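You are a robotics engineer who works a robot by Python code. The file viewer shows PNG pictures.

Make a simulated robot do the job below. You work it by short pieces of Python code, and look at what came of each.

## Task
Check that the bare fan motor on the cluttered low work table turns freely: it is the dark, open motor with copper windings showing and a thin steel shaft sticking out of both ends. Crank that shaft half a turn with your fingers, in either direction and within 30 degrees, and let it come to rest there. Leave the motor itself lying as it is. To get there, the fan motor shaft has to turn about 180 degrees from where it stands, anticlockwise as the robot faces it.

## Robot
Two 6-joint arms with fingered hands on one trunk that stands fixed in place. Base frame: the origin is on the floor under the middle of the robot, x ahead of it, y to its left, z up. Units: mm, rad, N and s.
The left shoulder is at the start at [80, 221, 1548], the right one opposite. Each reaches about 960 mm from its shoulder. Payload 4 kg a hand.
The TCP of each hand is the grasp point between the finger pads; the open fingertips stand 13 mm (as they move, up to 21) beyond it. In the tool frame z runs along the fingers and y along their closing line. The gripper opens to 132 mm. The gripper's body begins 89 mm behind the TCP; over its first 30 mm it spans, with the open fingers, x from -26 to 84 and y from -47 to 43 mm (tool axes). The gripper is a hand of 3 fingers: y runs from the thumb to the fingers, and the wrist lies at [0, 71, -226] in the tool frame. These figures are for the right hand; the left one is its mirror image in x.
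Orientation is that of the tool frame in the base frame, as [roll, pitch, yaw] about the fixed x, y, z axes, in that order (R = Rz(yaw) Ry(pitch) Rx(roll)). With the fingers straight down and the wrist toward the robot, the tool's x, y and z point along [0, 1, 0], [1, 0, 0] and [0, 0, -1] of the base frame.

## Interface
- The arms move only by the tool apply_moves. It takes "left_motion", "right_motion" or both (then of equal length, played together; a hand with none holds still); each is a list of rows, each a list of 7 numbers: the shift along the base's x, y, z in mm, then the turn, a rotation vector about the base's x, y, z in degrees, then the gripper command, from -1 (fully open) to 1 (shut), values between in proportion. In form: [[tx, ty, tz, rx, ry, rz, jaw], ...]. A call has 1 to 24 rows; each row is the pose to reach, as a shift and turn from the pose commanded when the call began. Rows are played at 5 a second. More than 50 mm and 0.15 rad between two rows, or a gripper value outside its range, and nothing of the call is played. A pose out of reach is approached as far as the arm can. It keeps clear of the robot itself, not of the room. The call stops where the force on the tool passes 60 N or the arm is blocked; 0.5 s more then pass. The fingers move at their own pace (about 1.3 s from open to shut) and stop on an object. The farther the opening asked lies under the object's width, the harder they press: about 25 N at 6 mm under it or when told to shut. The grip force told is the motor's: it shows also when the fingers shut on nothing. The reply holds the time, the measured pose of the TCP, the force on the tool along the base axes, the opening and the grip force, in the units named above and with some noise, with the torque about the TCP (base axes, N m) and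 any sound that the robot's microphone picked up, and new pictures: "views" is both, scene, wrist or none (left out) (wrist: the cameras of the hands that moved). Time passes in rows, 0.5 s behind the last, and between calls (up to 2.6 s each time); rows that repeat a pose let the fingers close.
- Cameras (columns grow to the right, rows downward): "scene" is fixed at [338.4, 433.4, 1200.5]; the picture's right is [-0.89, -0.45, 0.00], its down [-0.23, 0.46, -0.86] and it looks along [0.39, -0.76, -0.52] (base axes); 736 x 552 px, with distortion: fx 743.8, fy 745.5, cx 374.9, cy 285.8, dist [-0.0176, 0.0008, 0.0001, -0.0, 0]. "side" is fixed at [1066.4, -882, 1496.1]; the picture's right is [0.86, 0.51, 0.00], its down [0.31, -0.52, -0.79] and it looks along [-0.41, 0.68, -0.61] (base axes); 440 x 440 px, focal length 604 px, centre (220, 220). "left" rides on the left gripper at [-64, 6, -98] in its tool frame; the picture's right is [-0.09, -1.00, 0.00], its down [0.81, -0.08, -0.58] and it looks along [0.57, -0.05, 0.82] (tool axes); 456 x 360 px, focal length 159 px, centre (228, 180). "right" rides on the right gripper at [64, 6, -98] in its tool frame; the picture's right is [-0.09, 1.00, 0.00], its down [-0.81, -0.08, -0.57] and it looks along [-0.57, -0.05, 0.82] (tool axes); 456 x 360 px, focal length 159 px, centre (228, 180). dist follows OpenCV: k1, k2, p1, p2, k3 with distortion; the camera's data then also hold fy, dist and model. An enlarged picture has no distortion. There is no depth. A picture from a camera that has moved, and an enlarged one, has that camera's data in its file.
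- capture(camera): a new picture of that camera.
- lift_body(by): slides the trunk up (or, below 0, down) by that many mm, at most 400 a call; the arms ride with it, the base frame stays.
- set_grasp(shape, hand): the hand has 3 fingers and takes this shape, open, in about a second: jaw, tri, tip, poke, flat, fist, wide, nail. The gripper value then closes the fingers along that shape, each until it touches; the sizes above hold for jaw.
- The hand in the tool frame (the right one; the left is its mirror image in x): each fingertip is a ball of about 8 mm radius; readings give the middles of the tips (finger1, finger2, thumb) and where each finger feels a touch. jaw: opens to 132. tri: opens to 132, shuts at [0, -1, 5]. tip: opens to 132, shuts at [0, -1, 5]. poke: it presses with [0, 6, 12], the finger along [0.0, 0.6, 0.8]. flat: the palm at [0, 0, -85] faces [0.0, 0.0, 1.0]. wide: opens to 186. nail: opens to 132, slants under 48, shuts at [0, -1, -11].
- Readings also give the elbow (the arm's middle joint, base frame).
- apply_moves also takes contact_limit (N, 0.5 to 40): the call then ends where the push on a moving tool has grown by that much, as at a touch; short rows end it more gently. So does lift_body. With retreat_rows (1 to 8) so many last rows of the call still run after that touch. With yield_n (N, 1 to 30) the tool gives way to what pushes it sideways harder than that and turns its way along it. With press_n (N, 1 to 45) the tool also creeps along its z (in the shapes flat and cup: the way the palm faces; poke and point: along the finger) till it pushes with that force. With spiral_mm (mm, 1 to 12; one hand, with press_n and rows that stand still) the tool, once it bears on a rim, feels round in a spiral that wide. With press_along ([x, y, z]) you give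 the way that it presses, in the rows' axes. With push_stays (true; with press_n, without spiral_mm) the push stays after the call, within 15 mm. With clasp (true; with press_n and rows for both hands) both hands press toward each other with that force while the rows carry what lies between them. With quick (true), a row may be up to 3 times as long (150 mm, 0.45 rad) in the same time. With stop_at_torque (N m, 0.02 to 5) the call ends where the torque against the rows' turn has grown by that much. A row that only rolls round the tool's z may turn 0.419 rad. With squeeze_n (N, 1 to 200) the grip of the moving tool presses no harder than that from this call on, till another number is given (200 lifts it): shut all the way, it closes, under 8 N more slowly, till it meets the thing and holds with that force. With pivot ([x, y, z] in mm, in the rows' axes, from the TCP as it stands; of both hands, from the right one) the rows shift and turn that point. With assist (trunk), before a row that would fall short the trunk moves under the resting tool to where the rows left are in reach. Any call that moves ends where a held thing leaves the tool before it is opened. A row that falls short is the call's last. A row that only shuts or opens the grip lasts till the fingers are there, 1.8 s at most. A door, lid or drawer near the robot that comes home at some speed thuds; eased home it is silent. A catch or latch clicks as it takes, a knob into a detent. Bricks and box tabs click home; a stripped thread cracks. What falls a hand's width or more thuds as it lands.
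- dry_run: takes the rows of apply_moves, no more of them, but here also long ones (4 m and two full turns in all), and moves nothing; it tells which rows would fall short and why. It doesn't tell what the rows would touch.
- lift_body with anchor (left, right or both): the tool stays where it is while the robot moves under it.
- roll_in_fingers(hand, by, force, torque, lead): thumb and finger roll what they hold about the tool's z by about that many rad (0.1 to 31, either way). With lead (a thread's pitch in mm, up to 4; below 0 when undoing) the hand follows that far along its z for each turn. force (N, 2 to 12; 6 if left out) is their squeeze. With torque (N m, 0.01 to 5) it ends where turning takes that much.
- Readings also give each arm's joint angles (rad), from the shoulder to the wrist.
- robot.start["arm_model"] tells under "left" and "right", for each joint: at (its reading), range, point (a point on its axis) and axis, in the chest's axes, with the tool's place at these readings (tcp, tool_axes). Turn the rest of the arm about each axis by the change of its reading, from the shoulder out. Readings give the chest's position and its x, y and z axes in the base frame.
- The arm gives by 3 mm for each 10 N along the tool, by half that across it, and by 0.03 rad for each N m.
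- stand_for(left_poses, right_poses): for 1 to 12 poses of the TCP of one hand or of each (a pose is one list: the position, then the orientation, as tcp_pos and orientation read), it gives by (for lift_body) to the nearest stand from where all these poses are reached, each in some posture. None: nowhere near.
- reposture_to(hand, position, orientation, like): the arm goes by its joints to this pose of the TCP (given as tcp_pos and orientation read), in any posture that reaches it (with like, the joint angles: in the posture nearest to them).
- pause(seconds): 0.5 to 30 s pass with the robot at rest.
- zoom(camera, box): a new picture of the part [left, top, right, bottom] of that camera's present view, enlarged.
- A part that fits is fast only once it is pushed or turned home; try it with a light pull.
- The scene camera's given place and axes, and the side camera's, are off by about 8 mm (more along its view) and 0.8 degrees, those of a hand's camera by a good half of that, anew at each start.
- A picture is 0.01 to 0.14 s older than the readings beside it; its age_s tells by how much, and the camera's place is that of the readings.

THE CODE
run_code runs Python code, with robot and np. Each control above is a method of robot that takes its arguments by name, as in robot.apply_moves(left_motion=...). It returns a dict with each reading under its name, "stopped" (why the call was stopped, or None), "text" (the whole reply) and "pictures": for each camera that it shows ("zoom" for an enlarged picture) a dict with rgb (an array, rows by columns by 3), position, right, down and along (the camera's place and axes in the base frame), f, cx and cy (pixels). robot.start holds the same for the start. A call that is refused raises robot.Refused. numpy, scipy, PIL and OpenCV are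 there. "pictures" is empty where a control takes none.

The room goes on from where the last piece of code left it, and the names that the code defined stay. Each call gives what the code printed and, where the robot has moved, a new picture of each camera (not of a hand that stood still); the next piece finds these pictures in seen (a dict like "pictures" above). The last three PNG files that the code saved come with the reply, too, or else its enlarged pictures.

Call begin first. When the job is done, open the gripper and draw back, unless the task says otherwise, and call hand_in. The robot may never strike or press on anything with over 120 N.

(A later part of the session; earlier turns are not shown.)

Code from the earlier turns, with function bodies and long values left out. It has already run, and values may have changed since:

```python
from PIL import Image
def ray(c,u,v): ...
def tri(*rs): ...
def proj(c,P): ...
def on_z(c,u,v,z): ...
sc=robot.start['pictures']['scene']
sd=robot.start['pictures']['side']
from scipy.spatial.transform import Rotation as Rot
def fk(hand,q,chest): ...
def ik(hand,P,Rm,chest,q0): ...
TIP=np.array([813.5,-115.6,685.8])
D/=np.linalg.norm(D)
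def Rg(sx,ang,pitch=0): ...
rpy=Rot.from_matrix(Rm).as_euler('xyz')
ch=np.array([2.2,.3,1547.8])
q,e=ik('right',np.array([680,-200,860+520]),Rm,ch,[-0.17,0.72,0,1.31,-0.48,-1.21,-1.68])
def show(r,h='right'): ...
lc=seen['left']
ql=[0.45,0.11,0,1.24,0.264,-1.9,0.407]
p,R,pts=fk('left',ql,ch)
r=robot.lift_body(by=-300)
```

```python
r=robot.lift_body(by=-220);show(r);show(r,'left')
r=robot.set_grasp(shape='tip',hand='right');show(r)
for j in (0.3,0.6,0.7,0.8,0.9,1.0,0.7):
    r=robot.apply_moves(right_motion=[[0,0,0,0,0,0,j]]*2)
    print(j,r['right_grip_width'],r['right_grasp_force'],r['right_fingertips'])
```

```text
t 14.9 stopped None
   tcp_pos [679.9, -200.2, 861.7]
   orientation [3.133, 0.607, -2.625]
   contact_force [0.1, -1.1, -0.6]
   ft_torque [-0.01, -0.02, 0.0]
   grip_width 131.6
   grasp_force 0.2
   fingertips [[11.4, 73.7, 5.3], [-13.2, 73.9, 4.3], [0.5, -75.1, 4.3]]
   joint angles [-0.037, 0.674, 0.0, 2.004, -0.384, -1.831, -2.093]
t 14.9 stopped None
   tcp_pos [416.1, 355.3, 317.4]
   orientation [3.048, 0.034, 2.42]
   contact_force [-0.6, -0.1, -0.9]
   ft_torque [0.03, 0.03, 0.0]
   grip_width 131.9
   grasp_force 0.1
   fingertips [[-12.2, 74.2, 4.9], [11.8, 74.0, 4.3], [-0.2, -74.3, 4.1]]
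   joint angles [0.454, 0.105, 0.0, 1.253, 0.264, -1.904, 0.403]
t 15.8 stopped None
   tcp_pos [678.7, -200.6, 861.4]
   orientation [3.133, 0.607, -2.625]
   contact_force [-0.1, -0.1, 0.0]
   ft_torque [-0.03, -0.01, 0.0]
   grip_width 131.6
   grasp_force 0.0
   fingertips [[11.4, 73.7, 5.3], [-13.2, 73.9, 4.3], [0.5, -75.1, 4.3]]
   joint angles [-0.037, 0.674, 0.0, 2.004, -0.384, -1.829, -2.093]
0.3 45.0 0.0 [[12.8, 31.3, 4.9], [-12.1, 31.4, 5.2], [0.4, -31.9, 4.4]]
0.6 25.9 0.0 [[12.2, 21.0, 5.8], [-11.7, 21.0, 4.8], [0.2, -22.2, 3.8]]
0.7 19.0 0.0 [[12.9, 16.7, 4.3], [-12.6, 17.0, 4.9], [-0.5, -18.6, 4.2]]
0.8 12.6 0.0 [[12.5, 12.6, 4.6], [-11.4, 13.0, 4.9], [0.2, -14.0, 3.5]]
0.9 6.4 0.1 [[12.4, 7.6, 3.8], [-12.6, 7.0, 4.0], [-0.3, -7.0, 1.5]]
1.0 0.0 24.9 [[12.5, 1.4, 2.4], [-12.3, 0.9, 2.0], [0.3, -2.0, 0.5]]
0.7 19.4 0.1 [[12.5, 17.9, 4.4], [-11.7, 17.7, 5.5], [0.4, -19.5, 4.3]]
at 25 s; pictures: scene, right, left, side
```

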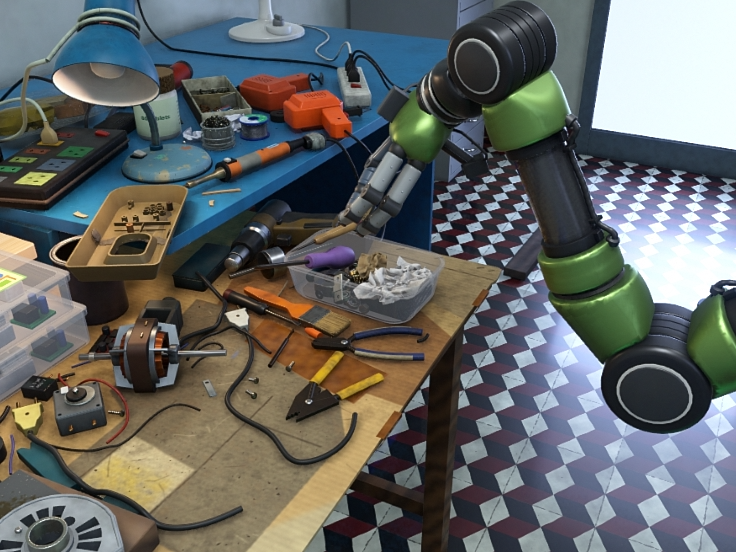

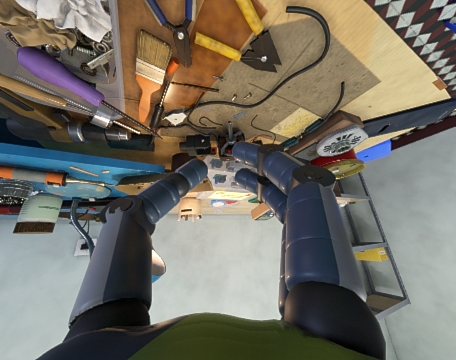

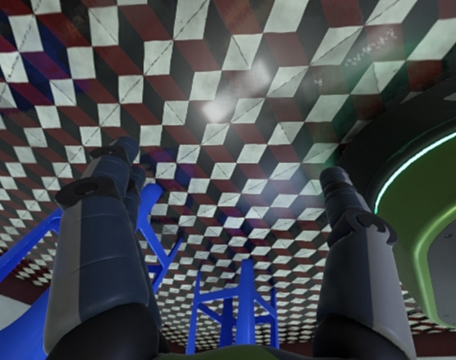

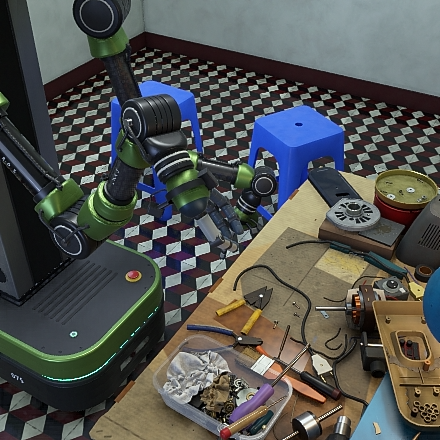

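```python
def save(z,name):
    Image.fromarray(np.asarray(z['pictures']['zoom']['rgb']).astype(np.uint8)).save(name)
r=robot.apply_moves(right_motion=[[0,0,0,0,0,0,0.87]]*2);print(r['right_grip_width'],r['right_fingertips'])
za=robot.zoom(camera='side',box=[180,180,270,270]);zb=robot.zoom(camera='right',box=[130,105,330,255])
r=robot.set_grasp(shape='jaw',hand='right')
r=robot.apply_moves(right_motion=[[0,0,0,0,0,0,0.87]]*2);print(r['right_grip_width'],r['right_fingertips'])
zc=robot.zoom(camera='side',box=[180,180,270,270]);zd=robot.zoom(camera='right',box=[130,105,330,255])
Image.fromarray(np.hstack([za['pictures']['zoom']['rgb'],zc['pictures']['zoom']['rgb']]).astype(np.uint8)).save('a.png')
Image.fromarray(np.hstack([zb['pictures']['zoom']['rgb'],zd['pictures']['zoom']['rgb']]).astype(np.uint8)).save('b.png')
G=TIP+D*22
for pitch in (0,10,20):
    for dz in(-550,-650,-750):
        ch=np.array([2.2,.3,1547.8+dz]);q=[-0.17,0.72,0,1.31,-0.48,-1.21,-1.68];out=[]
        for ang in(-45,-30,-15,0,15,30,45,60):
            q,e=ik('right',G,Rg(-1,ang,pitch),ch,q);pts=fk('right',q,ch)[2]
            out.append((ang,round(e),round(q[3],2),round(pts[3][2])))
        print(pitch,dz,[tuple(float(x) for x in o) for o in out])
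```

```text
9.6 [[12.0, 13.4, 5.0], [-11.3, 12.8, 4.7], [-0.1, -12.4, 3.3]]
7.3 [[12.2, 11.0, 5.0], [-12.2, 10.6, 4.3], [-0.1, -11.9, 4.2]]
0 -550 [(-45.0, 74.0, 0.21, 951.0), (-30.0, 52.0, 0.21, 958.0), (-15.0, 33.0, 0.21, 959.0), (0.0, 19.0, 0.21, 953.0), (15.0, 11.0, 0.21, 940.0), (30.0, 10.0, 0.21, 920.0), (45.0, 16.0, 0.21, 895.0), (60.0, 29.0, 0.21, 868.0)]
0 -650 [(-45.0, 69.0, 0.21, 899.0), (-30.0, 49.0, 0.21, 908.0), (-15.0, 30.0, 0.21, 910.0), (0.0, 15.0, 0.21, 905.0), (15.0, 4.0, 0.21, 891.0), (30.0, 0.0, 0.34, 848.0), (45.0, 0.0, 0.26, 835.0), (60.0, 7.0, 0.21, 815.0)]
0 -750 [(-45.0, 75.0, 0.21, 847.0), (-30.0, 56.0, 0.21, 857.0), (-15.0, 38.0, 0.21, 860.0), (0.0, 21.0, 0.21, 855.0), (15.0, 8.0, 0.21, 843.0), (30.0, 0.0, 0.07, 848.0), (45.0, 4.0, 0.03, 828.0), (60.0, 3.0, 0.03, 798.0)]
10 -550 [(-45.0, 47.0, 0.21, 947.0), (-30.0, 24.0, 0.21, 955.0), (-15.0, 4.0, 0.21, 957.0), (0.0, 0.0, 0.59, 883.0), (15.0, 0.0, 0.72, 848.0), (30.0, 0.0, 0.73, 826.0), (45.0, 0.0, 0.63, 819.0), (60.0, 1.0, 0.21, 861.0)]
10 -650 [(-45.0, 41.0, 0.21, 896.0), (-30.0, 20.0, 0.21, 906.0), (-15.0, 1.0, 0.21, 909.0), (0.0, 0.0, 0.67, 822.0), (15.0, 0.0, 0.82, 782.0), (30.0, 0.0, 0.88, 752.0), (45.0, 0.0, 0.87, 729.0), (60.0, 0.0, 0.78, 715.0)]
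10 -750 [(-45.0, 46.0, 0.21, 845.0), (-30.0, 27.0, 0.21, 856.0), (-15.0, 9.0, 0.21, 860.0), (0.0, 0.0, 0.55, 796.0), (15.0, 0.0, 0.77, 744.0), (30.0, 0.0, 0.88, 703.0), (45.0, 0.0, 0.93, 668.0), (60.0, 0.0, 0.93, 640.0)]
20 -550 [(-45.0, 20.0, 0.21, 941.0), (-30.0, 0.0, 0.43, 910.0), (-15.0, 0.0, 0.78, 851.0), (0.0, 0.0, 0.94, 818.0), (15.0, 0.0, 1.02, 794.0), (30.0, 0.0, 1.02, 775.0), (45.0, 0.0, 0.95, 763.0), (60.0, 0.0, 0.8, 761.0)]
20 -650 [(-45.0, 13.0, 0.21, 892.0), (-30.0, 0.0, 0.55, 840.0), (-15.0, 0.0, 0.84, 793.0), (0.0, 0.0, 1.0, 760.0), (15.0, 0.0, 1.09, 731.0), (30.0, 0.0, 1.13, 705.0), (45.0, 0.0, 1.12, 683.0), (60.0, 0.0, 1.06, 667.0)]
20 -750 [(-45.0, 17.0, 0.21, 843.0), (-30.0, 0.0, 0.38, 824.0), (-15.0, 0.0, 0.75, 761.0), (0.0, 0.0, 0.94, 723.0), (15.0, 0.0, 1.07, 689.0), (30.0, 0.0, 1.15, 655.0), (45.0, 0.0, 1.18, 624.0), (60.0, 0.0, 1.17, 597.0)]
at 29 s; pictures: scene, right, side, a.png, b.png
```

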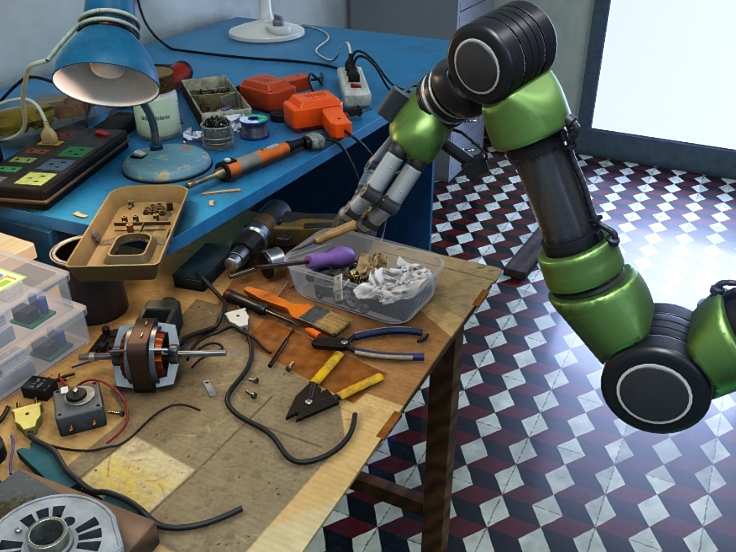

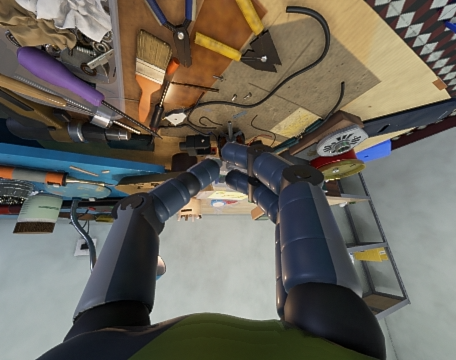

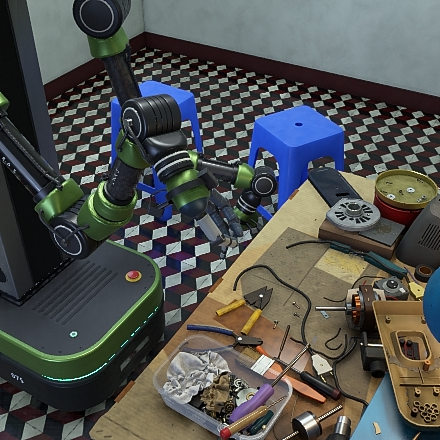

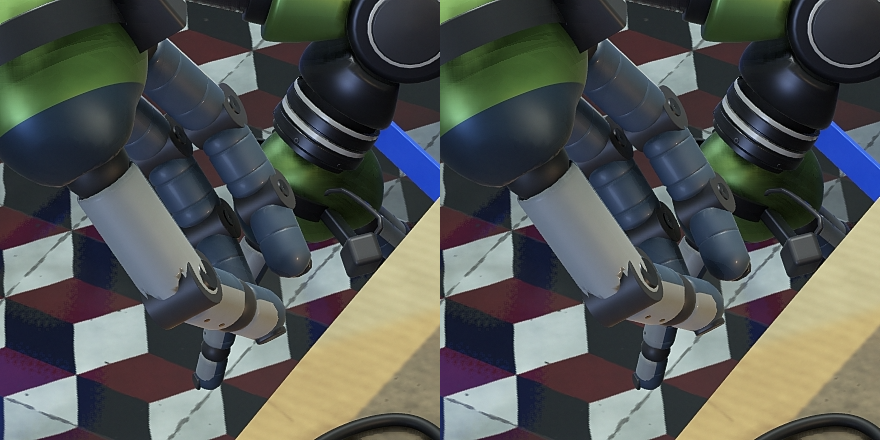

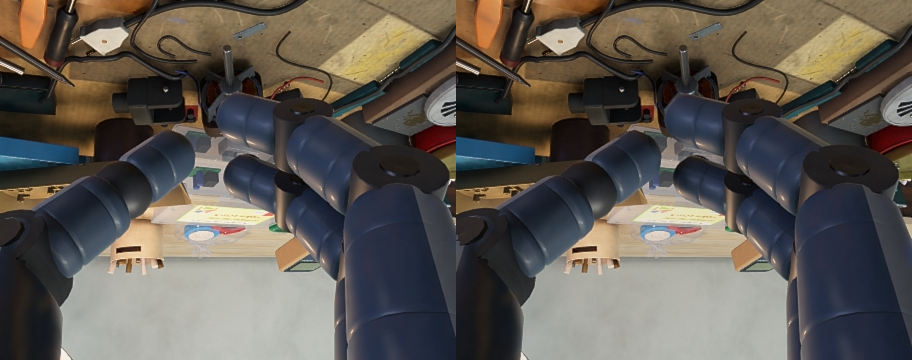

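```python
print('disc',tri(ray(sc,46,530),ray(sd,353,206)))
print('pliers',tri(ray(sc,308,401),ray(sd,260,298)))
for uv in[(157,520),(20,468),(160,540)]: print(on_z(sc,*uv,690).round())
for pitch in (12,15):
    for dz in(-580,-630):
        ch=np.array([2.2,.3,1547.8+dz]);q=[-0.17,0.72,0,1.31,-0.48,-1.21,-1.68]
        print(pitch,dz)
        for ang in(-15,-10,0,20,45,50):
            Rm=Rg(-1,ang,pitch)
            q,e=ik('right',G-4.5*Rm[:,2],Rm,ch,q);pts=fk('right',q,ch)[2]
            print('    ',ang,round(e),q[[0,1,3,4,5,6]].round(2).tolist(),'elb',pts[3].round(),'w',pts[5].round(),pts[6].round())
```

```text
disc (array([768.37435343, 182.34628441, 716.53983017]), [1.3, 1.3])
pliers (array([ 700.58949944, -115.33996301,  655.61150109]), [0.4, 0.4])
[713. 116. 690.]
[870. 126. 690.]
[696. 132. 690.]
12 -580
     -15 0 [-0.14, 1.29, 0.45, -0.35, -1.42, -1.86] elb [ 446. -168.  901.] w [ 786. -120.  922.] [ 811. -140.  859.]
     -10 0 [-0.17, 1.22, 0.58, -0.43, -1.45, -1.86] elb [ 439. -159.  876.] w [ 776. -102.  920.] [ 803. -127.  860.]
     0 0 [-0.22, 1.13, 0.74, -0.6, -1.47, -1.86] elb [ 426. -142.  845.] w [756. -67. 911.] [ 788. -101.  858.]
     20 0 [-0.32, 1.01, 0.87, -0.96, -1.41, -1.81] elb [ 400. -112.  803.] w [719.  -4. 873.] [759. -51. 839.]
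     45 0 [-0.42, 0.92, 0.82, -1.45, -1.33, -1.62] elb [373. -88. 773.] w [686.  53. 795.] [731.  -2. 790.]
     50 0 [-0.43, 0.92, 0.78, -1.55, -1.32, -1.57] elb [370. -85. 771.] w [682.  60. 776.] [726.   6. 777.]
12 -630
     -15 0 [-0.14, 1.34, 0.48, -0.34, -1.5, -1.89] elb [ 449. -167.  871.] w [ 786. -120.  922.] [ 811. -140.  859.]
     -10 0 [-0.17, 1.28, 0.61, -0.43, -1.53, -1.9] elb [ 444. -158.  848.] w [ 776. -102.  920.] [ 803. -127.  860.]
     0 0 [-0.22, 1.19, 0.76, -0.6, -1.54, -1.91] elb [ 433. -140.  817.] w [756. -67. 911.] [ 788. -101.  858.]
     20 0 [-0.32, 1.07, 0.91, -0.95, -1.46, -1.89] elb [ 408. -109.  771.] w [719.  -4. 873.] [759. -51. 839.]
     45 0 [-0.42, 0.95, 0.91, -1.42, -1.34, -1.75] elb [378. -86. 732.] w [686.  53. 795.] [731.  -2. 790.]
     50 0 [-0.43, 0.93, 0.89, -1.52, -1.33, -1.7] elb [373. -83. 726.] w [682.  60. 776.] [726.   6. 777.]
15 -580
     -15 0 [-0.13, 1.2, 0.63, -0.33, -1.46, -1.86] elb [ 438. -171.  867.] w [ 776. -125.  919.] [ 803. -144.  857.]
     -10 0 [-0.16, 1.15, 0.72, -0.41, -1.47, -1.86] elb [ 432. -162.  851.] w [ 765. -108.  917.] [ 795. -131.  858.]
     0 0 [-0.22, 1.08, 0.84, -0.59, -1.47, -1.86] elb [ 419. -145.  825.] w [746. -73. 908.] [ 780. -105.  856.]
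     20 0 [-0.32, 0.97, 0.96, -0.95, -1.39, -1.81] elb [ 393. -116.  787.] w [710. -11. 871.] [752. -56. 837.]
     45 0 [-0.42, 0.87, 0.91, -1.43, -1.29, -1.63] elb [364. -94. 757.] w [677.  45. 793.] [724.  -7. 788.]
     50 0 [-0.43, 0.86, 0.88, -1.54, -1.28, -1.58] elb [361. -91. 754.] w [673.  52. 775.] [719.  -0. 776.]
15 -630
     -15 0 [-0.13, 1.26, 0.66, -0.33, -1.54, -1.89] elb [ 444. -170.  839.] w [ 776. -125.  919.] [ 803. -144.  857.]
     -10 0 [-0.16, 1.21, 0.74, -0.41, -1.55, -1.9] elb [ 439. -161.  823.] w [ 765. -108.  917.] [ 795. -131.  858.]
     0 0 [-0.22, 1.14, 0.87, -0.58, -1.54, -1.91] elb [ 427. -143.  797.] w [746. -73. 908.] [ 780. -105.  856.]
     20 0 [-0.32, 1.02, 1.0, -0.93, -1.45, -1.89] elb [ 402. -113.  756.] w [710. -11. 871.] [752. -56. 837.]
     45 0 [-0.42, 0.91, 1.0, -1.4, -1.3, -1.75] elb [370. -91. 717.] w [677.  45. 793.] [724.  -7. 788.]
     50 0 [-0.43, 0.89, 0.98, -1.5, -1.28, -1.71] elb [365. -89. 712.] w [673.  52. 775.] [719.  -0. 776.]
at 29 s; pictures: none, as the robot has not moved
```

```python
PITCH=12
def pose(r): return np.array(r['right_tcp_pos']),Rot.from_euler('xyz',r['right_orientation']).as_matrix()
def rows_to(P0,R0,P,Rm,jaw,step=15,astep=4):
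    rv=Rot.from_matrix(Rm@R0.T).as_rotvec(degrees=True);dp=P-P0
    n=int(max(1,np.ceil(np.linalg.norm(dp)/step),np.ceil(np.linalg.norm(rv)/astep)))
    return [list(map(float,np.r_[dp*k/n,rv*k/n,jaw])) for k in range(1,n+1)]
def goto(P,Rm,jaw,step=15,astep=4,**kw):
    global r
    P0,R0=pose(r)
    rows=rows_to(P0,R0,P,Rm,jaw,step,astep)
    r=robot.apply_moves(right_motion=rows+[rows[-1]],**kw)
    p,R=pose(r)
    print('goto err',(p-P).round(1),Rot.from_matrix(R@Rm.T).as_rotvec(degrees=True).round(2),'F',r['right_contact_force'],r['stopped'])
    return r
r=robot.lift_body(by=-70);show(r);print(r['left_contact_force'],r['chest position'])
Rm=Rg(-1,0,PITCH);P=G-70*Rm[:,2]
rows=rows_to(*pose(r),P,Rm,0.6);print(len(rows));print(robot.dry_run(right_motion=rows)['text'])
r=goto(P,Rm,0.6);show(r)
```

```text
t 31.1 stopped None
   tcp_pos [679.7, -200.3, 791.1]
   orientation [3.133, 0.607, -2.625]
   contact_force [0.5, -0.1, -0.6]
   ft_torque [0.0, -0.02, 0.02]
   grip_width 7.7
   grasp_force 0.0
   fingertips [[12.2, 12.2, 5.6], [-11.7, 12.1, 5.0], [-0.4, -13.8, 3.7]]
   joint angles [-0.038, 0.672, 0.0, 2.005, -0.384, -1.831, -2.093]
[-0.3, 0.3, 0.0] [2.5, -0.1, 957.4]
12
every row is in reach
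right fingertips at the last pose, as now bent (base frame): [[805.0, -107.0, 746.0], [825.0, -95.0, 751.0], [828.0, -122.0, 749.0]]
goto err [-1.2  0.4 -1.2] [-0.27 -0.26  0.22] F [-0.2, 0.1, 0.1] None
t 34.3 stopped None
   tcp_pos [818.7, -111.5, 753.1]
   orientation [-3.135, 0.211, -2.612]
   contact_force [-0.2, 0.1, 0.1]
   ft_torque [-0.03, -0.01, 0.0]
   grip_width 25.7
   grasp_force 0.0
   fingertips [[11.8, 20.9, 5.4], [-11.9, 20.5, 5.1], [-0.3, -22.1, 3.6]]
   joint angles [-0.22, 1.152, 0.0, 0.934, -0.606, -1.63, -1.983]
at 34 s; pictures: scene, right, left, side
```

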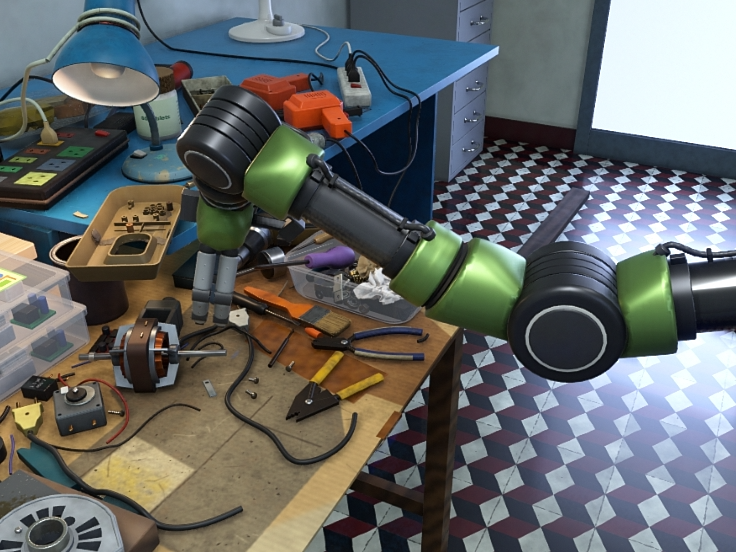

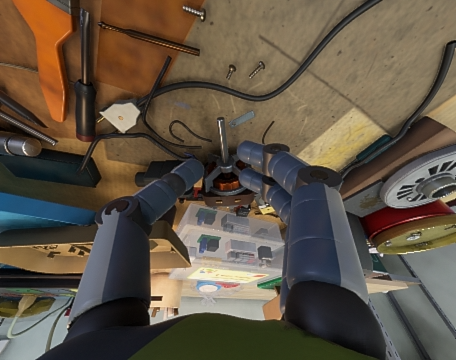

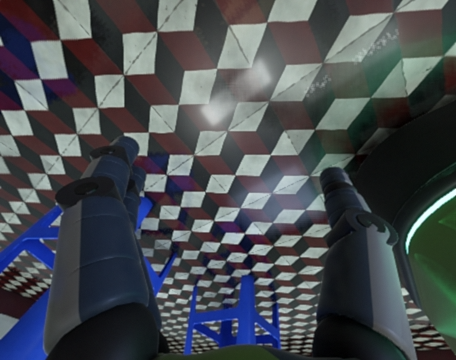

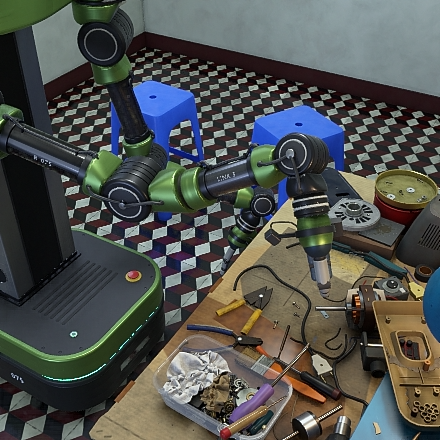

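```python
import cv2
def tipsW(r):
    p,R=pose(r);return [p+R@np.array(t) for t in r['right_fingertips']]
def over(cam,box,name,S=None,scale=1,draw=True):
    z=robot.zoom(camera=cam,box=box)['pictures']['zoom']
    im=np.ascontiguousarray(z['rgb']).astype(np.uint8)
    if scale!=1: im=cv2.resize(im,None,fx=scale,fy=scale,interpolation=cv2.INTER_CUBIC)
    if draw:
        for t in tipsW(r):
            u,v=proj(z,t);rad=8*z['f']/((t-z['position'])@z['along'])
            cv2.circle(im,(int(round(u*scale)),int(round(v*scale))),int(round(rad*scale)),(0,255,0),1)
        for s in (0,55):
            u,v=proj(z,(TIP if S is None else S)+D*s);cv2.circle(im,(int(round(u*scale)),int(round(v*scale))),3,(255,0,0),1)
    Image.fromarray(im).save(name);return z
zs=over('scene',[150,280,270,370],'a.png');zd=over('side',[295,262,365,332],'b.png',scale=2);zr=over('right',[178,105,278,185],'c.png',scale=2)
print(tipsW(r))
```

```text
[array([799.20313214, -98.73717586, 745.21378013]), array([819.34929163, -87.40541008, 750.47337539]), array([ 830.75377031, -130.07898855,  749.78521409])]
at 34 s; pictures: a.png, b.png, c.png
```

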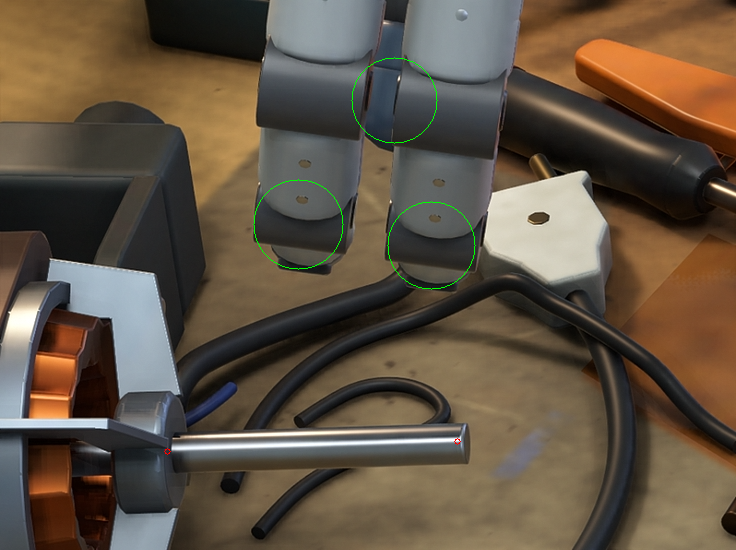

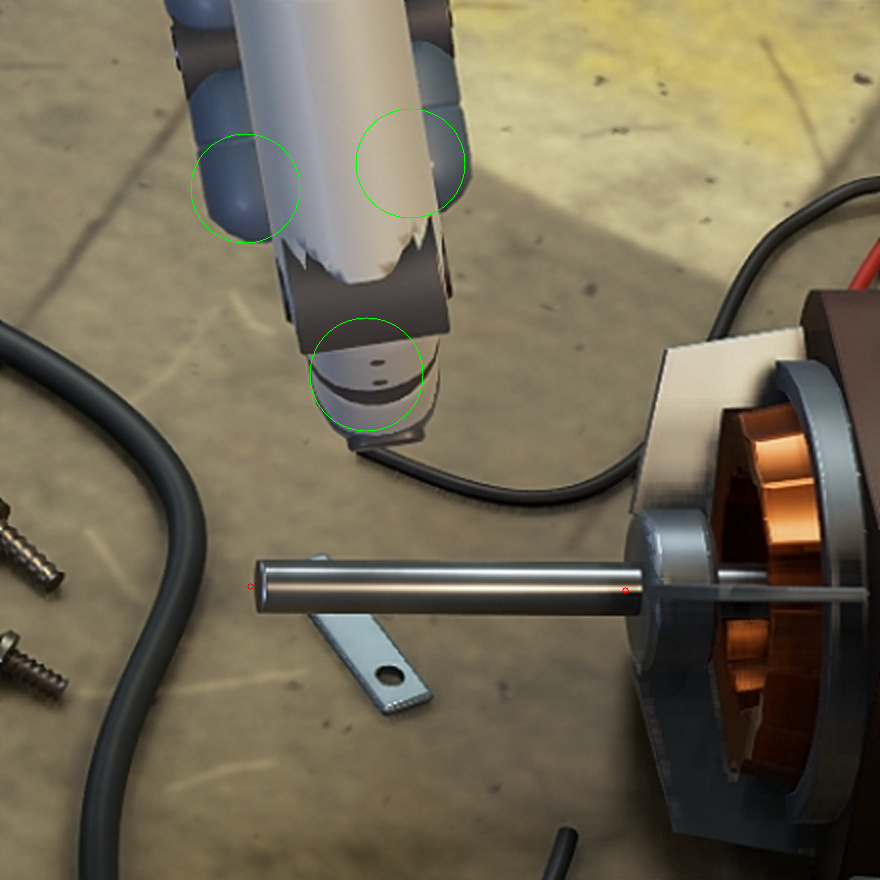

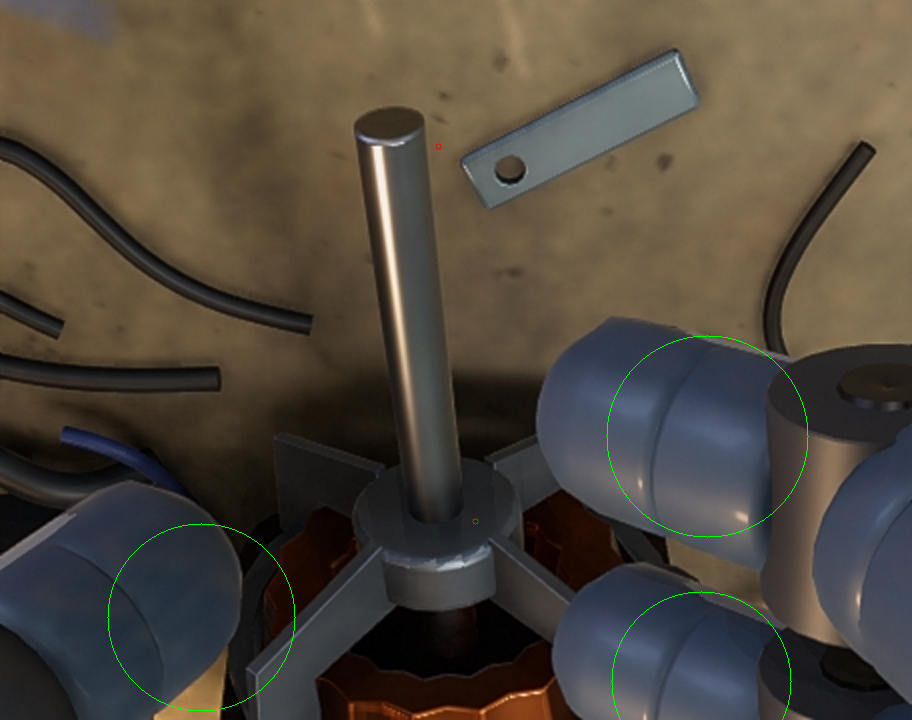

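```python
G=TIP+D*24
Rm=Rg(-1,0,PITCH)
r=goto(G-20*Rm[:,2],Rm,0.6,step=10,contact_limit=3)
r=goto(G-3.5*Rm[:,2],Rm,0.6,step=4,contact_limit=2);show(r)
zs=over('scene',[150,305,250,380],'a.png');zd=over('side',[300,275,365,340],'b.png',scale=2);zr=over('right',[178,125,278,205],'c.png',scale=2)
```

```text
goto err [ 1.9  0.4 -1.7] [0.09 0.02 0.26] F [-1.0, -0.2, 0.9] None
goto err [-0.1 -0.3  2.2] [ 0.14  0.04 -0.24] F [-0.6, 0.7, 0.3] None
t 38.3 stopped None
   tcp_pos [833.5, -104.2, 691.4]
   orientation [3.139, 0.21, -2.622]
   contact_force [-0.6, 0.7, 0.3]
   ft_torque [-0.01, 0.01, 0.06]
   grip_width 25.7
   grasp_force 0.0
   fingertips [[11.8, 20.9, 5.4], [-11.9, 20.5, 5.1], [-0.3, -22.1, 3.6]]
   joint angles [-0.225, 1.14, 0.0, 0.771, -0.604, -1.499, -1.873]
at 38 s; pictures: scene, right, side, a.png, b.png, c.png
```

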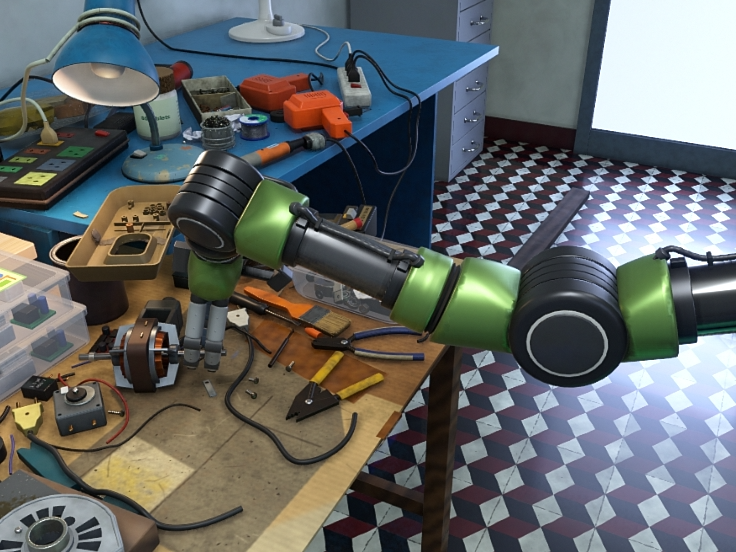

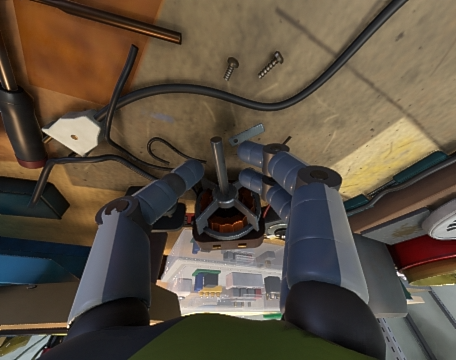

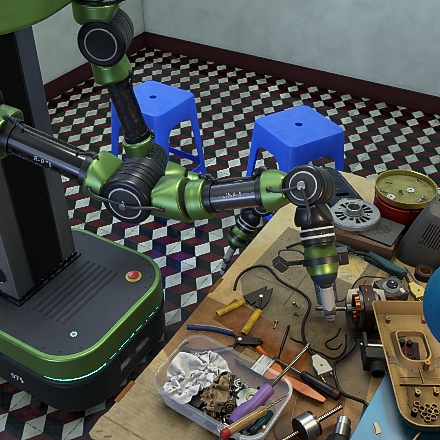

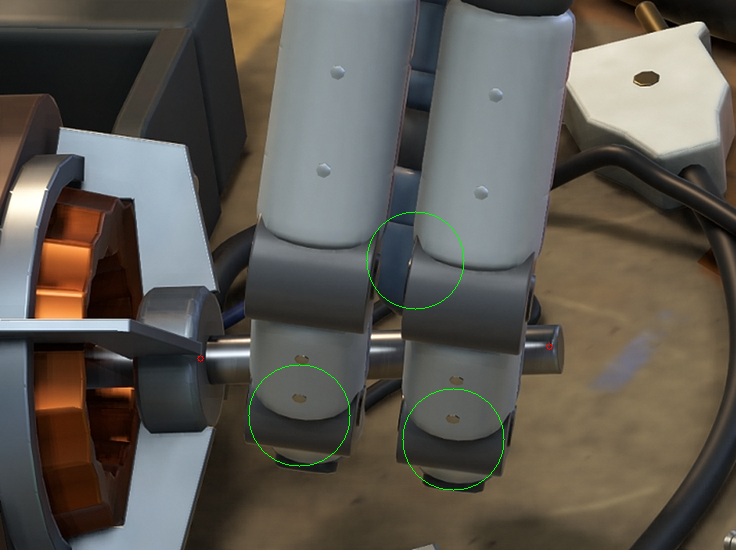

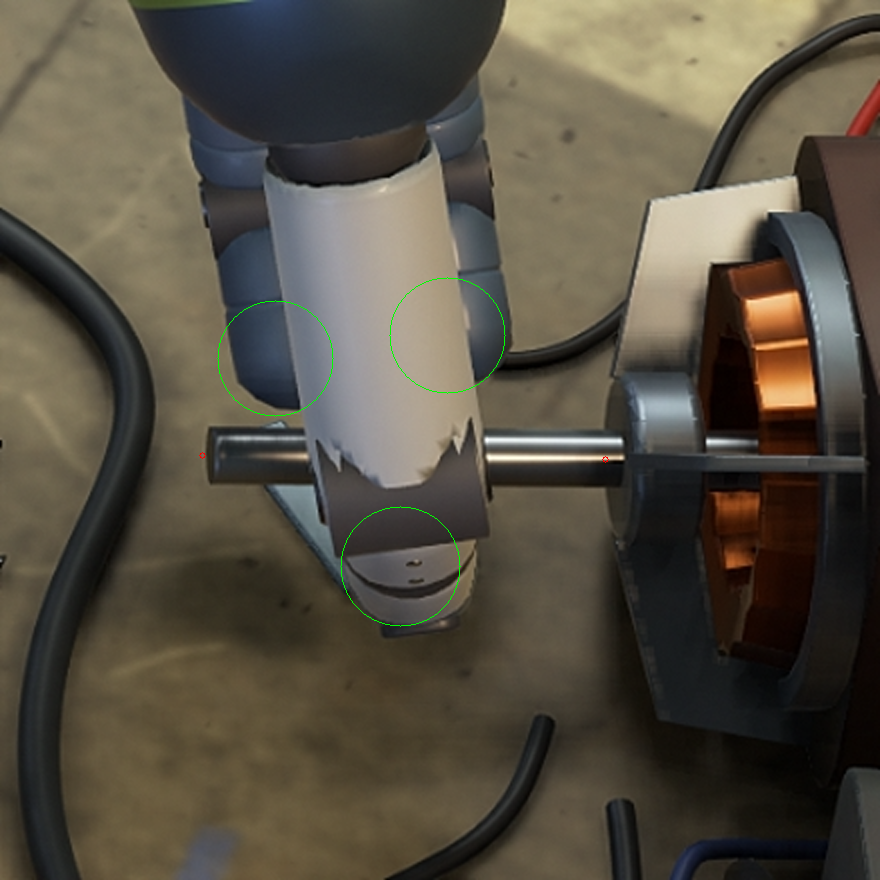

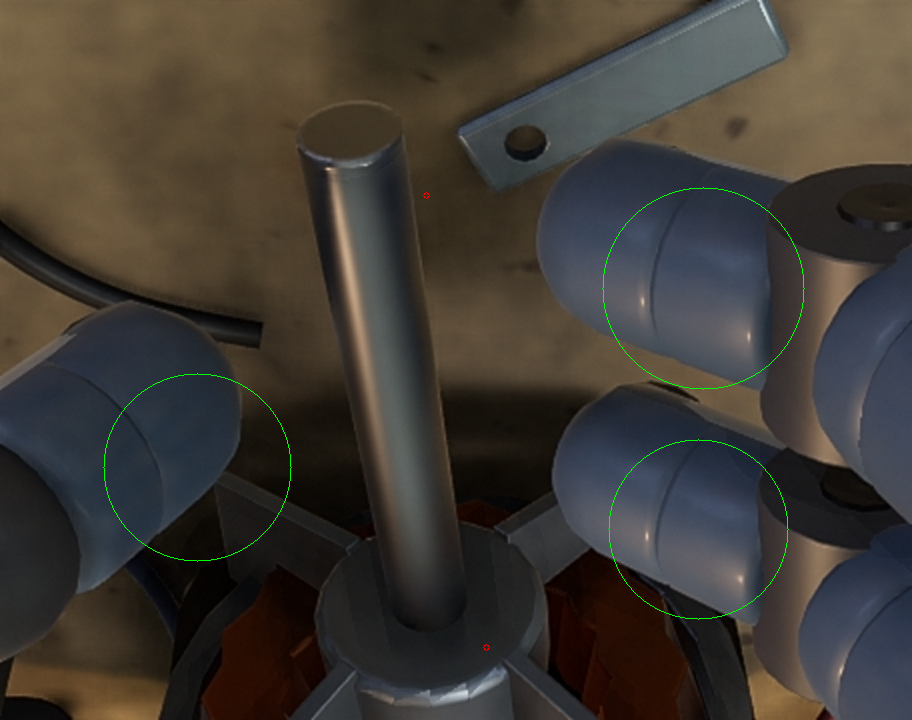

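```python
TIP=np.array([813.5,-115.6,685.3]);G=TIP+D*24
def gpose(ang,depth=3.5):
    Rm=Rg(-1,ang,PITCH);return G-depth*Rm[:,2],Rm
def angle(R):
    # turn of the hand about the shaft, anticlockwise as the robot faces it
    y=R[:,1];L=np.cross([0,0,1.],D)
    return np.degrees(np.arctan2(-y[2],y@L))
def arc(a0,a1,jaw,P0=None,R0=None,astep=3,hold=2,**kw):
    global r
    if P0 is None: P0,R0=pose(r)
    n=max(1,int(np.ceil(abs(a1-a0)/astep)));rows=[]
    for k in range(1,n+1):
        P,Rm=gpose(a0+(a1-a0)*k/n)
        rows.append(list(map(float,np.r_[P-P0,Rot.from_matrix(Rm@R0.T).as_rotvec(degrees=True),jaw])))
    r=robot.apply_moves(right_motion=rows+[rows[-1]]*hold,**kw)
    p,R=pose(r)
    print('ang',round(angle(R),1),'G in tool',(R.T@(G-p)).round(1),'F',r['right_contact_force'],'T',r['right_ft_torque'],r['stopped'])
    return P,Rm
obs=[]
def look(tag):
    z=robot.zoom(camera='right',box=[190,125,266,201])['pictures']['zoom'];obs.append((tag,z,pose(r),r['right_fingertips']));return np.asarray(z['rgb']).astype(np.uint8)
ims=[]
CP,CR=arc(0,0,0.7)
ims.append(look(0))
CP,CR=arc(0,-15,0.7,CP,CR,contact_limit=3);ims.append(look(-15))
if not r['stopped']:
    CP,CR=arc(-15,15,0.7,CP,CR,contact_limit=3);ims.append(look(15))
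if not r['stopped']:
    CP,CR=arc(15,30,0.7,CP,CR,contact_limit=3);ims.append(look(30))
print(ims[0].shape)
Image.fromarray(np.hstack(ims)).save('a.png')
```

```text
ang 0.3 G in tool [ 0.  -1.2  2.3] F [0.0, 0.0, 0.0] T [0.0, -0.01, 0.0] None
ang -14.8 G in tool [0.3 0.3 3.9] F [0.8, -0.1, -0.7] T [0.01, 0.0, -0.02] None
ang 15.2 G in tool [-0.  -0.4  2.8] F [0.0, -0.9, 0.0] T [-0.01, 0.02, 0.01] None
ang 30.0 G in tool [-0.7 -1.3  3.5] F [0.6, -0.1, 0.2] T [0.02, 0.0, -0.02] None
(360, 456, 3)
at 46 s; pictures: scene, right, side, a.png
```

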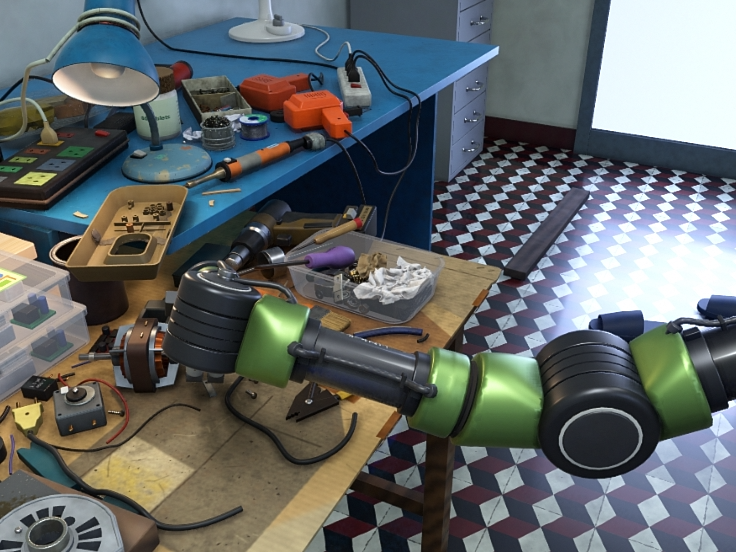

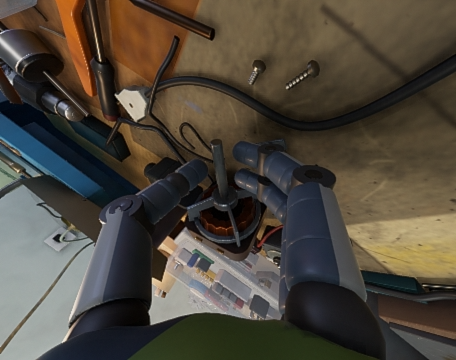

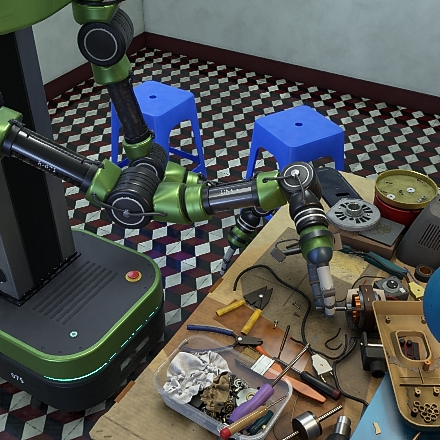

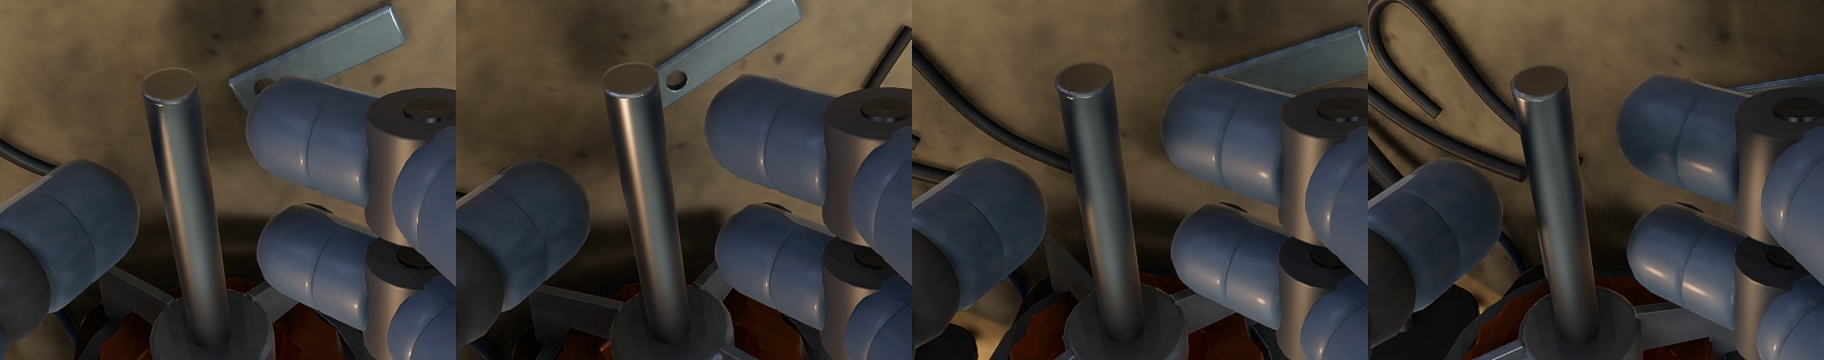

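```python
CP,CR=arc(30,45,0.7,CP,CR,contact_limit=3);show(r);ims=[look(45)]
Image.fromarray(np.hstack(ims)).save('a.png')
zz=robot.zoom(camera='side',box=[250,160,400,340]);save(zz,'b.png')
zz=robot.zoom(camera='scene',box=[72,335,132,380]);save(zz,'c.png');rear0=zz['pictures']['zoom']
```

```text
ang 45.2 G in tool [1.3 0.5 3.6] F [-1.0, 0.4, -0.8] T [-0.02, -0.01, -0.02] None
t 47.3 stopped None
   tcp_pos [833.5, -101.3, 688.3]
   orientation [-2.342, 0.146, -2.466]
   contact_force [-1.0, 0.4, -0.8]
   ft_torque [-0.02, -0.01, -0.02]
   grip_width 19.2
   grasp_force 0.0
   fingertips [[12.3, 18.0, 5.3], [-12.2, 17.6, 4.1], [-0.2, -18.6, 4.4]]
   joint angles [-0.424, 0.923, 0.0, 0.853, -1.445, -1.328, -1.651]
at 47 s; pictures: scene, right, side, a.png, b.png, c.png
```

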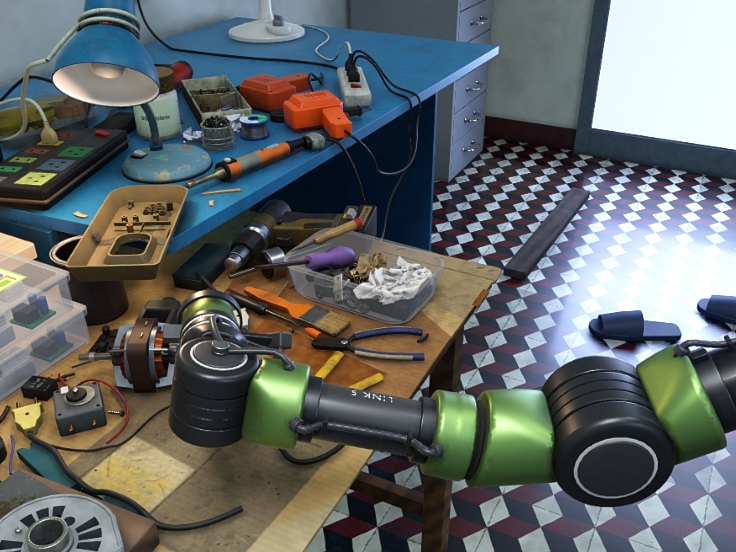

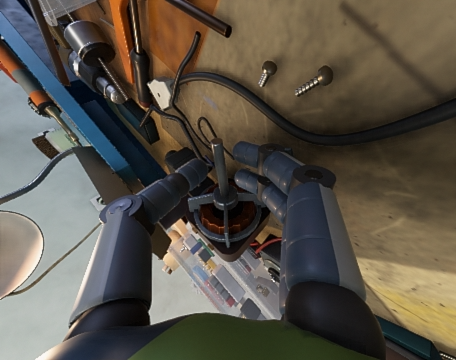

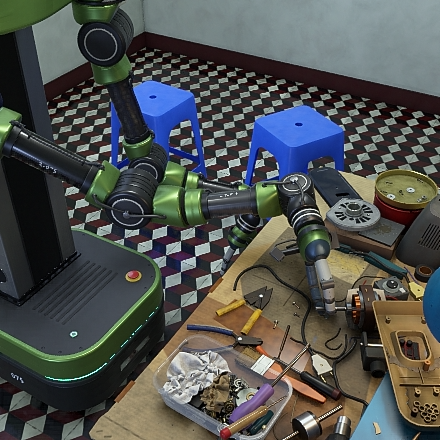

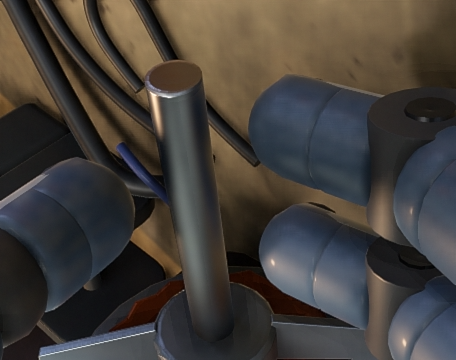

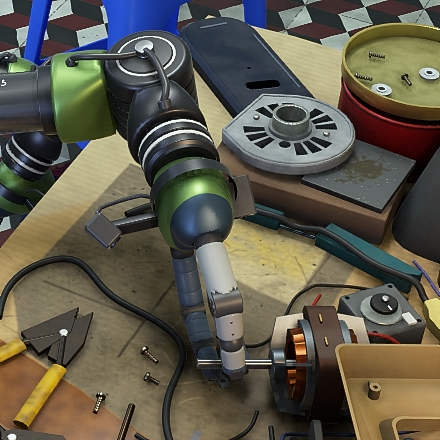

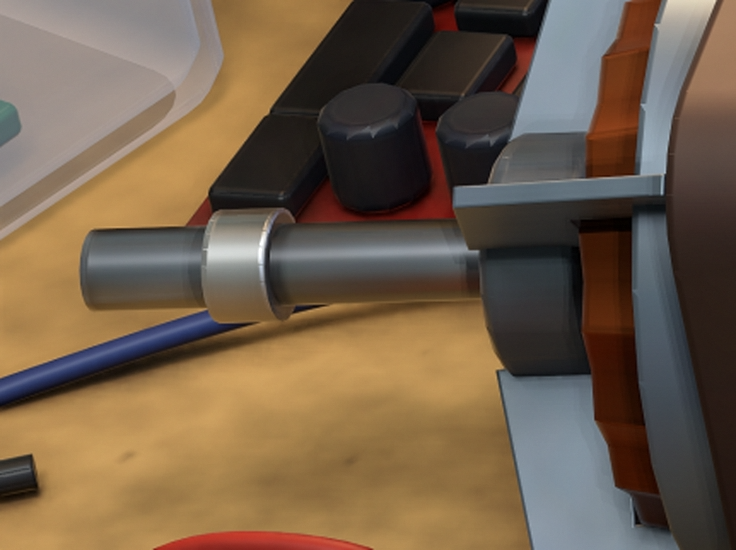

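```python
def collar(n=4):
    A=[np.asarray(robot.zoom(camera='scene',box=[40,310,162,402])['pictures']['zoom']['rgb'],float) for _ in range(n)]
    return np.mean(A,0)
def handv(n=3):
    A=[np.asarray(robot.zoom(camera='right',box=[180,125,256,185])['pictures']['zoom']['rgb'],float) for _ in range(n)]
    return np.mean(A,0)
log=[]
def rec(tag):
    p,R=pose(r);log.append(dict(tag=tag,ang=angle(R),c=collar(),h=handv(),tips=r['right_fingertips'],p=p,R=R))
def big(im,box,s):
    x0,y0,x1,y1=box;return cv2.resize(np.clip(im[y0:y1,x0:x1],0,255).astype(np.uint8),None,fx=s,fy=s,interpolation=cv2.INTER_CUBIC)
rec('start45')
CP,CR=arc(45,-15,0.7,CP,CR,contact_limit=3);rec('open-15')
r=robot.apply_moves(right_motion=[[0,0,0,0,0,0,0.8]]*2);show(r)
r=robot.apply_moves(right_motion=[[0,0,0,0,0,0,1.0]]*4,squeeze_n=6);print(r['text']);rec('grip1')
Image.fromarray(np.hstack([big(l['c'],(270,225,370,315),5) for l in log])).save('a.png')
Image.fromarray(np.hstack([big(l['h'],(0,0,456,360),1) for l in log])).save('b.png')
Image.fromarray(np.hstack([big(l['h'],(185,40,285,130),5) for l in log])).save('c.png')
```

```text
ang -15.0 G in tool [0.1 0.3 2.8] F [0.6, -0.3, 0.9] T [0.02, 0.01, -0.04] None
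t 53.7 stopped None
   tcp_pos [834.0, -105.2, 688.2]
   orientation [2.875, 0.204, -2.67]
   contact_force [0.1, -0.3, 0.3]
   ft_torque [0.01, -0.02, -0.01]
   grip_width 12.3
   grasp_force 0.1
   fingertips [[12.2, 16.0, 6.5], [-12.5, 15.0, 6.0], [-0.4, -17.6, 5.4]]
   joint angles [-0.143, 1.272, 0.0, 0.52, -0.347, -1.463, -1.873]
t: 55.3
left_tcp_pos: [417.0, 355.0, 247.0]
left_orientation: [3.05, 0.034, 2.42]
left_contact_force: [-0.5, 0.5, -0.7]
left_mean force: [0.2, 0.05, -0.13]
left_ft_torque: [-0.01, 0.03, 0.01]
left_grip_width: 131.9
left_grasp_force: 0.0
left_shape: jaw
left_fingertips: [[-12.2, 74.2, 4.9], [11.8, 74.0, 4.3], [-0.2, -74.3, 4.1]]
left_joint angles: [0.454, 0.103, 0.0, 1.255, 0.264, -1.904, 0.403]
left_elbow: [146.9, 252.3, 588.3]
right_tcp_pos: [833.9, -104.9, 687.8]
right_orientation: [2.875, 0.204, -2.67]
right_contact_force: [-0.7, 1.6, 0.3]
right_mean force: [-0.25, 0.59, 0.0]
right_ft_torque: [0.07, -0.02, 0.02]
right_grip_width: 3.4
right_grasp_force: 5.7
right_shape: jaw
right_fingertips: [[12.0, 10.6, 4.5], [-11.8, 10.2, 6.0], [0.8, -9.5, 4.2]]
right_touch: [[10.9, 3.8, 3.0], [-11.3, 3.8, 5.1], [-0.5, -3.6, 4.7]]
right_joint angles: [-0.143, 1.271, 0.0, 0.522, -0.347, -1.463, -1.873]
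right_elbow: [444.9, -165.9, 882.7]
right joints allow a turn about the tool's z of: [0.0, -1.047]
trunk travel left (down, up): [-210.0, 630.0]
chest position: [2.7, 0.9, 958.4]
chest axes: [[1.0, 0.0, -0.0032], [0.0, 1.0, -0.0007], [0.0032, 0.0007, 1.0]]
at 55 s; pictures: scene, right, side, a.png, b.png, c.png
```

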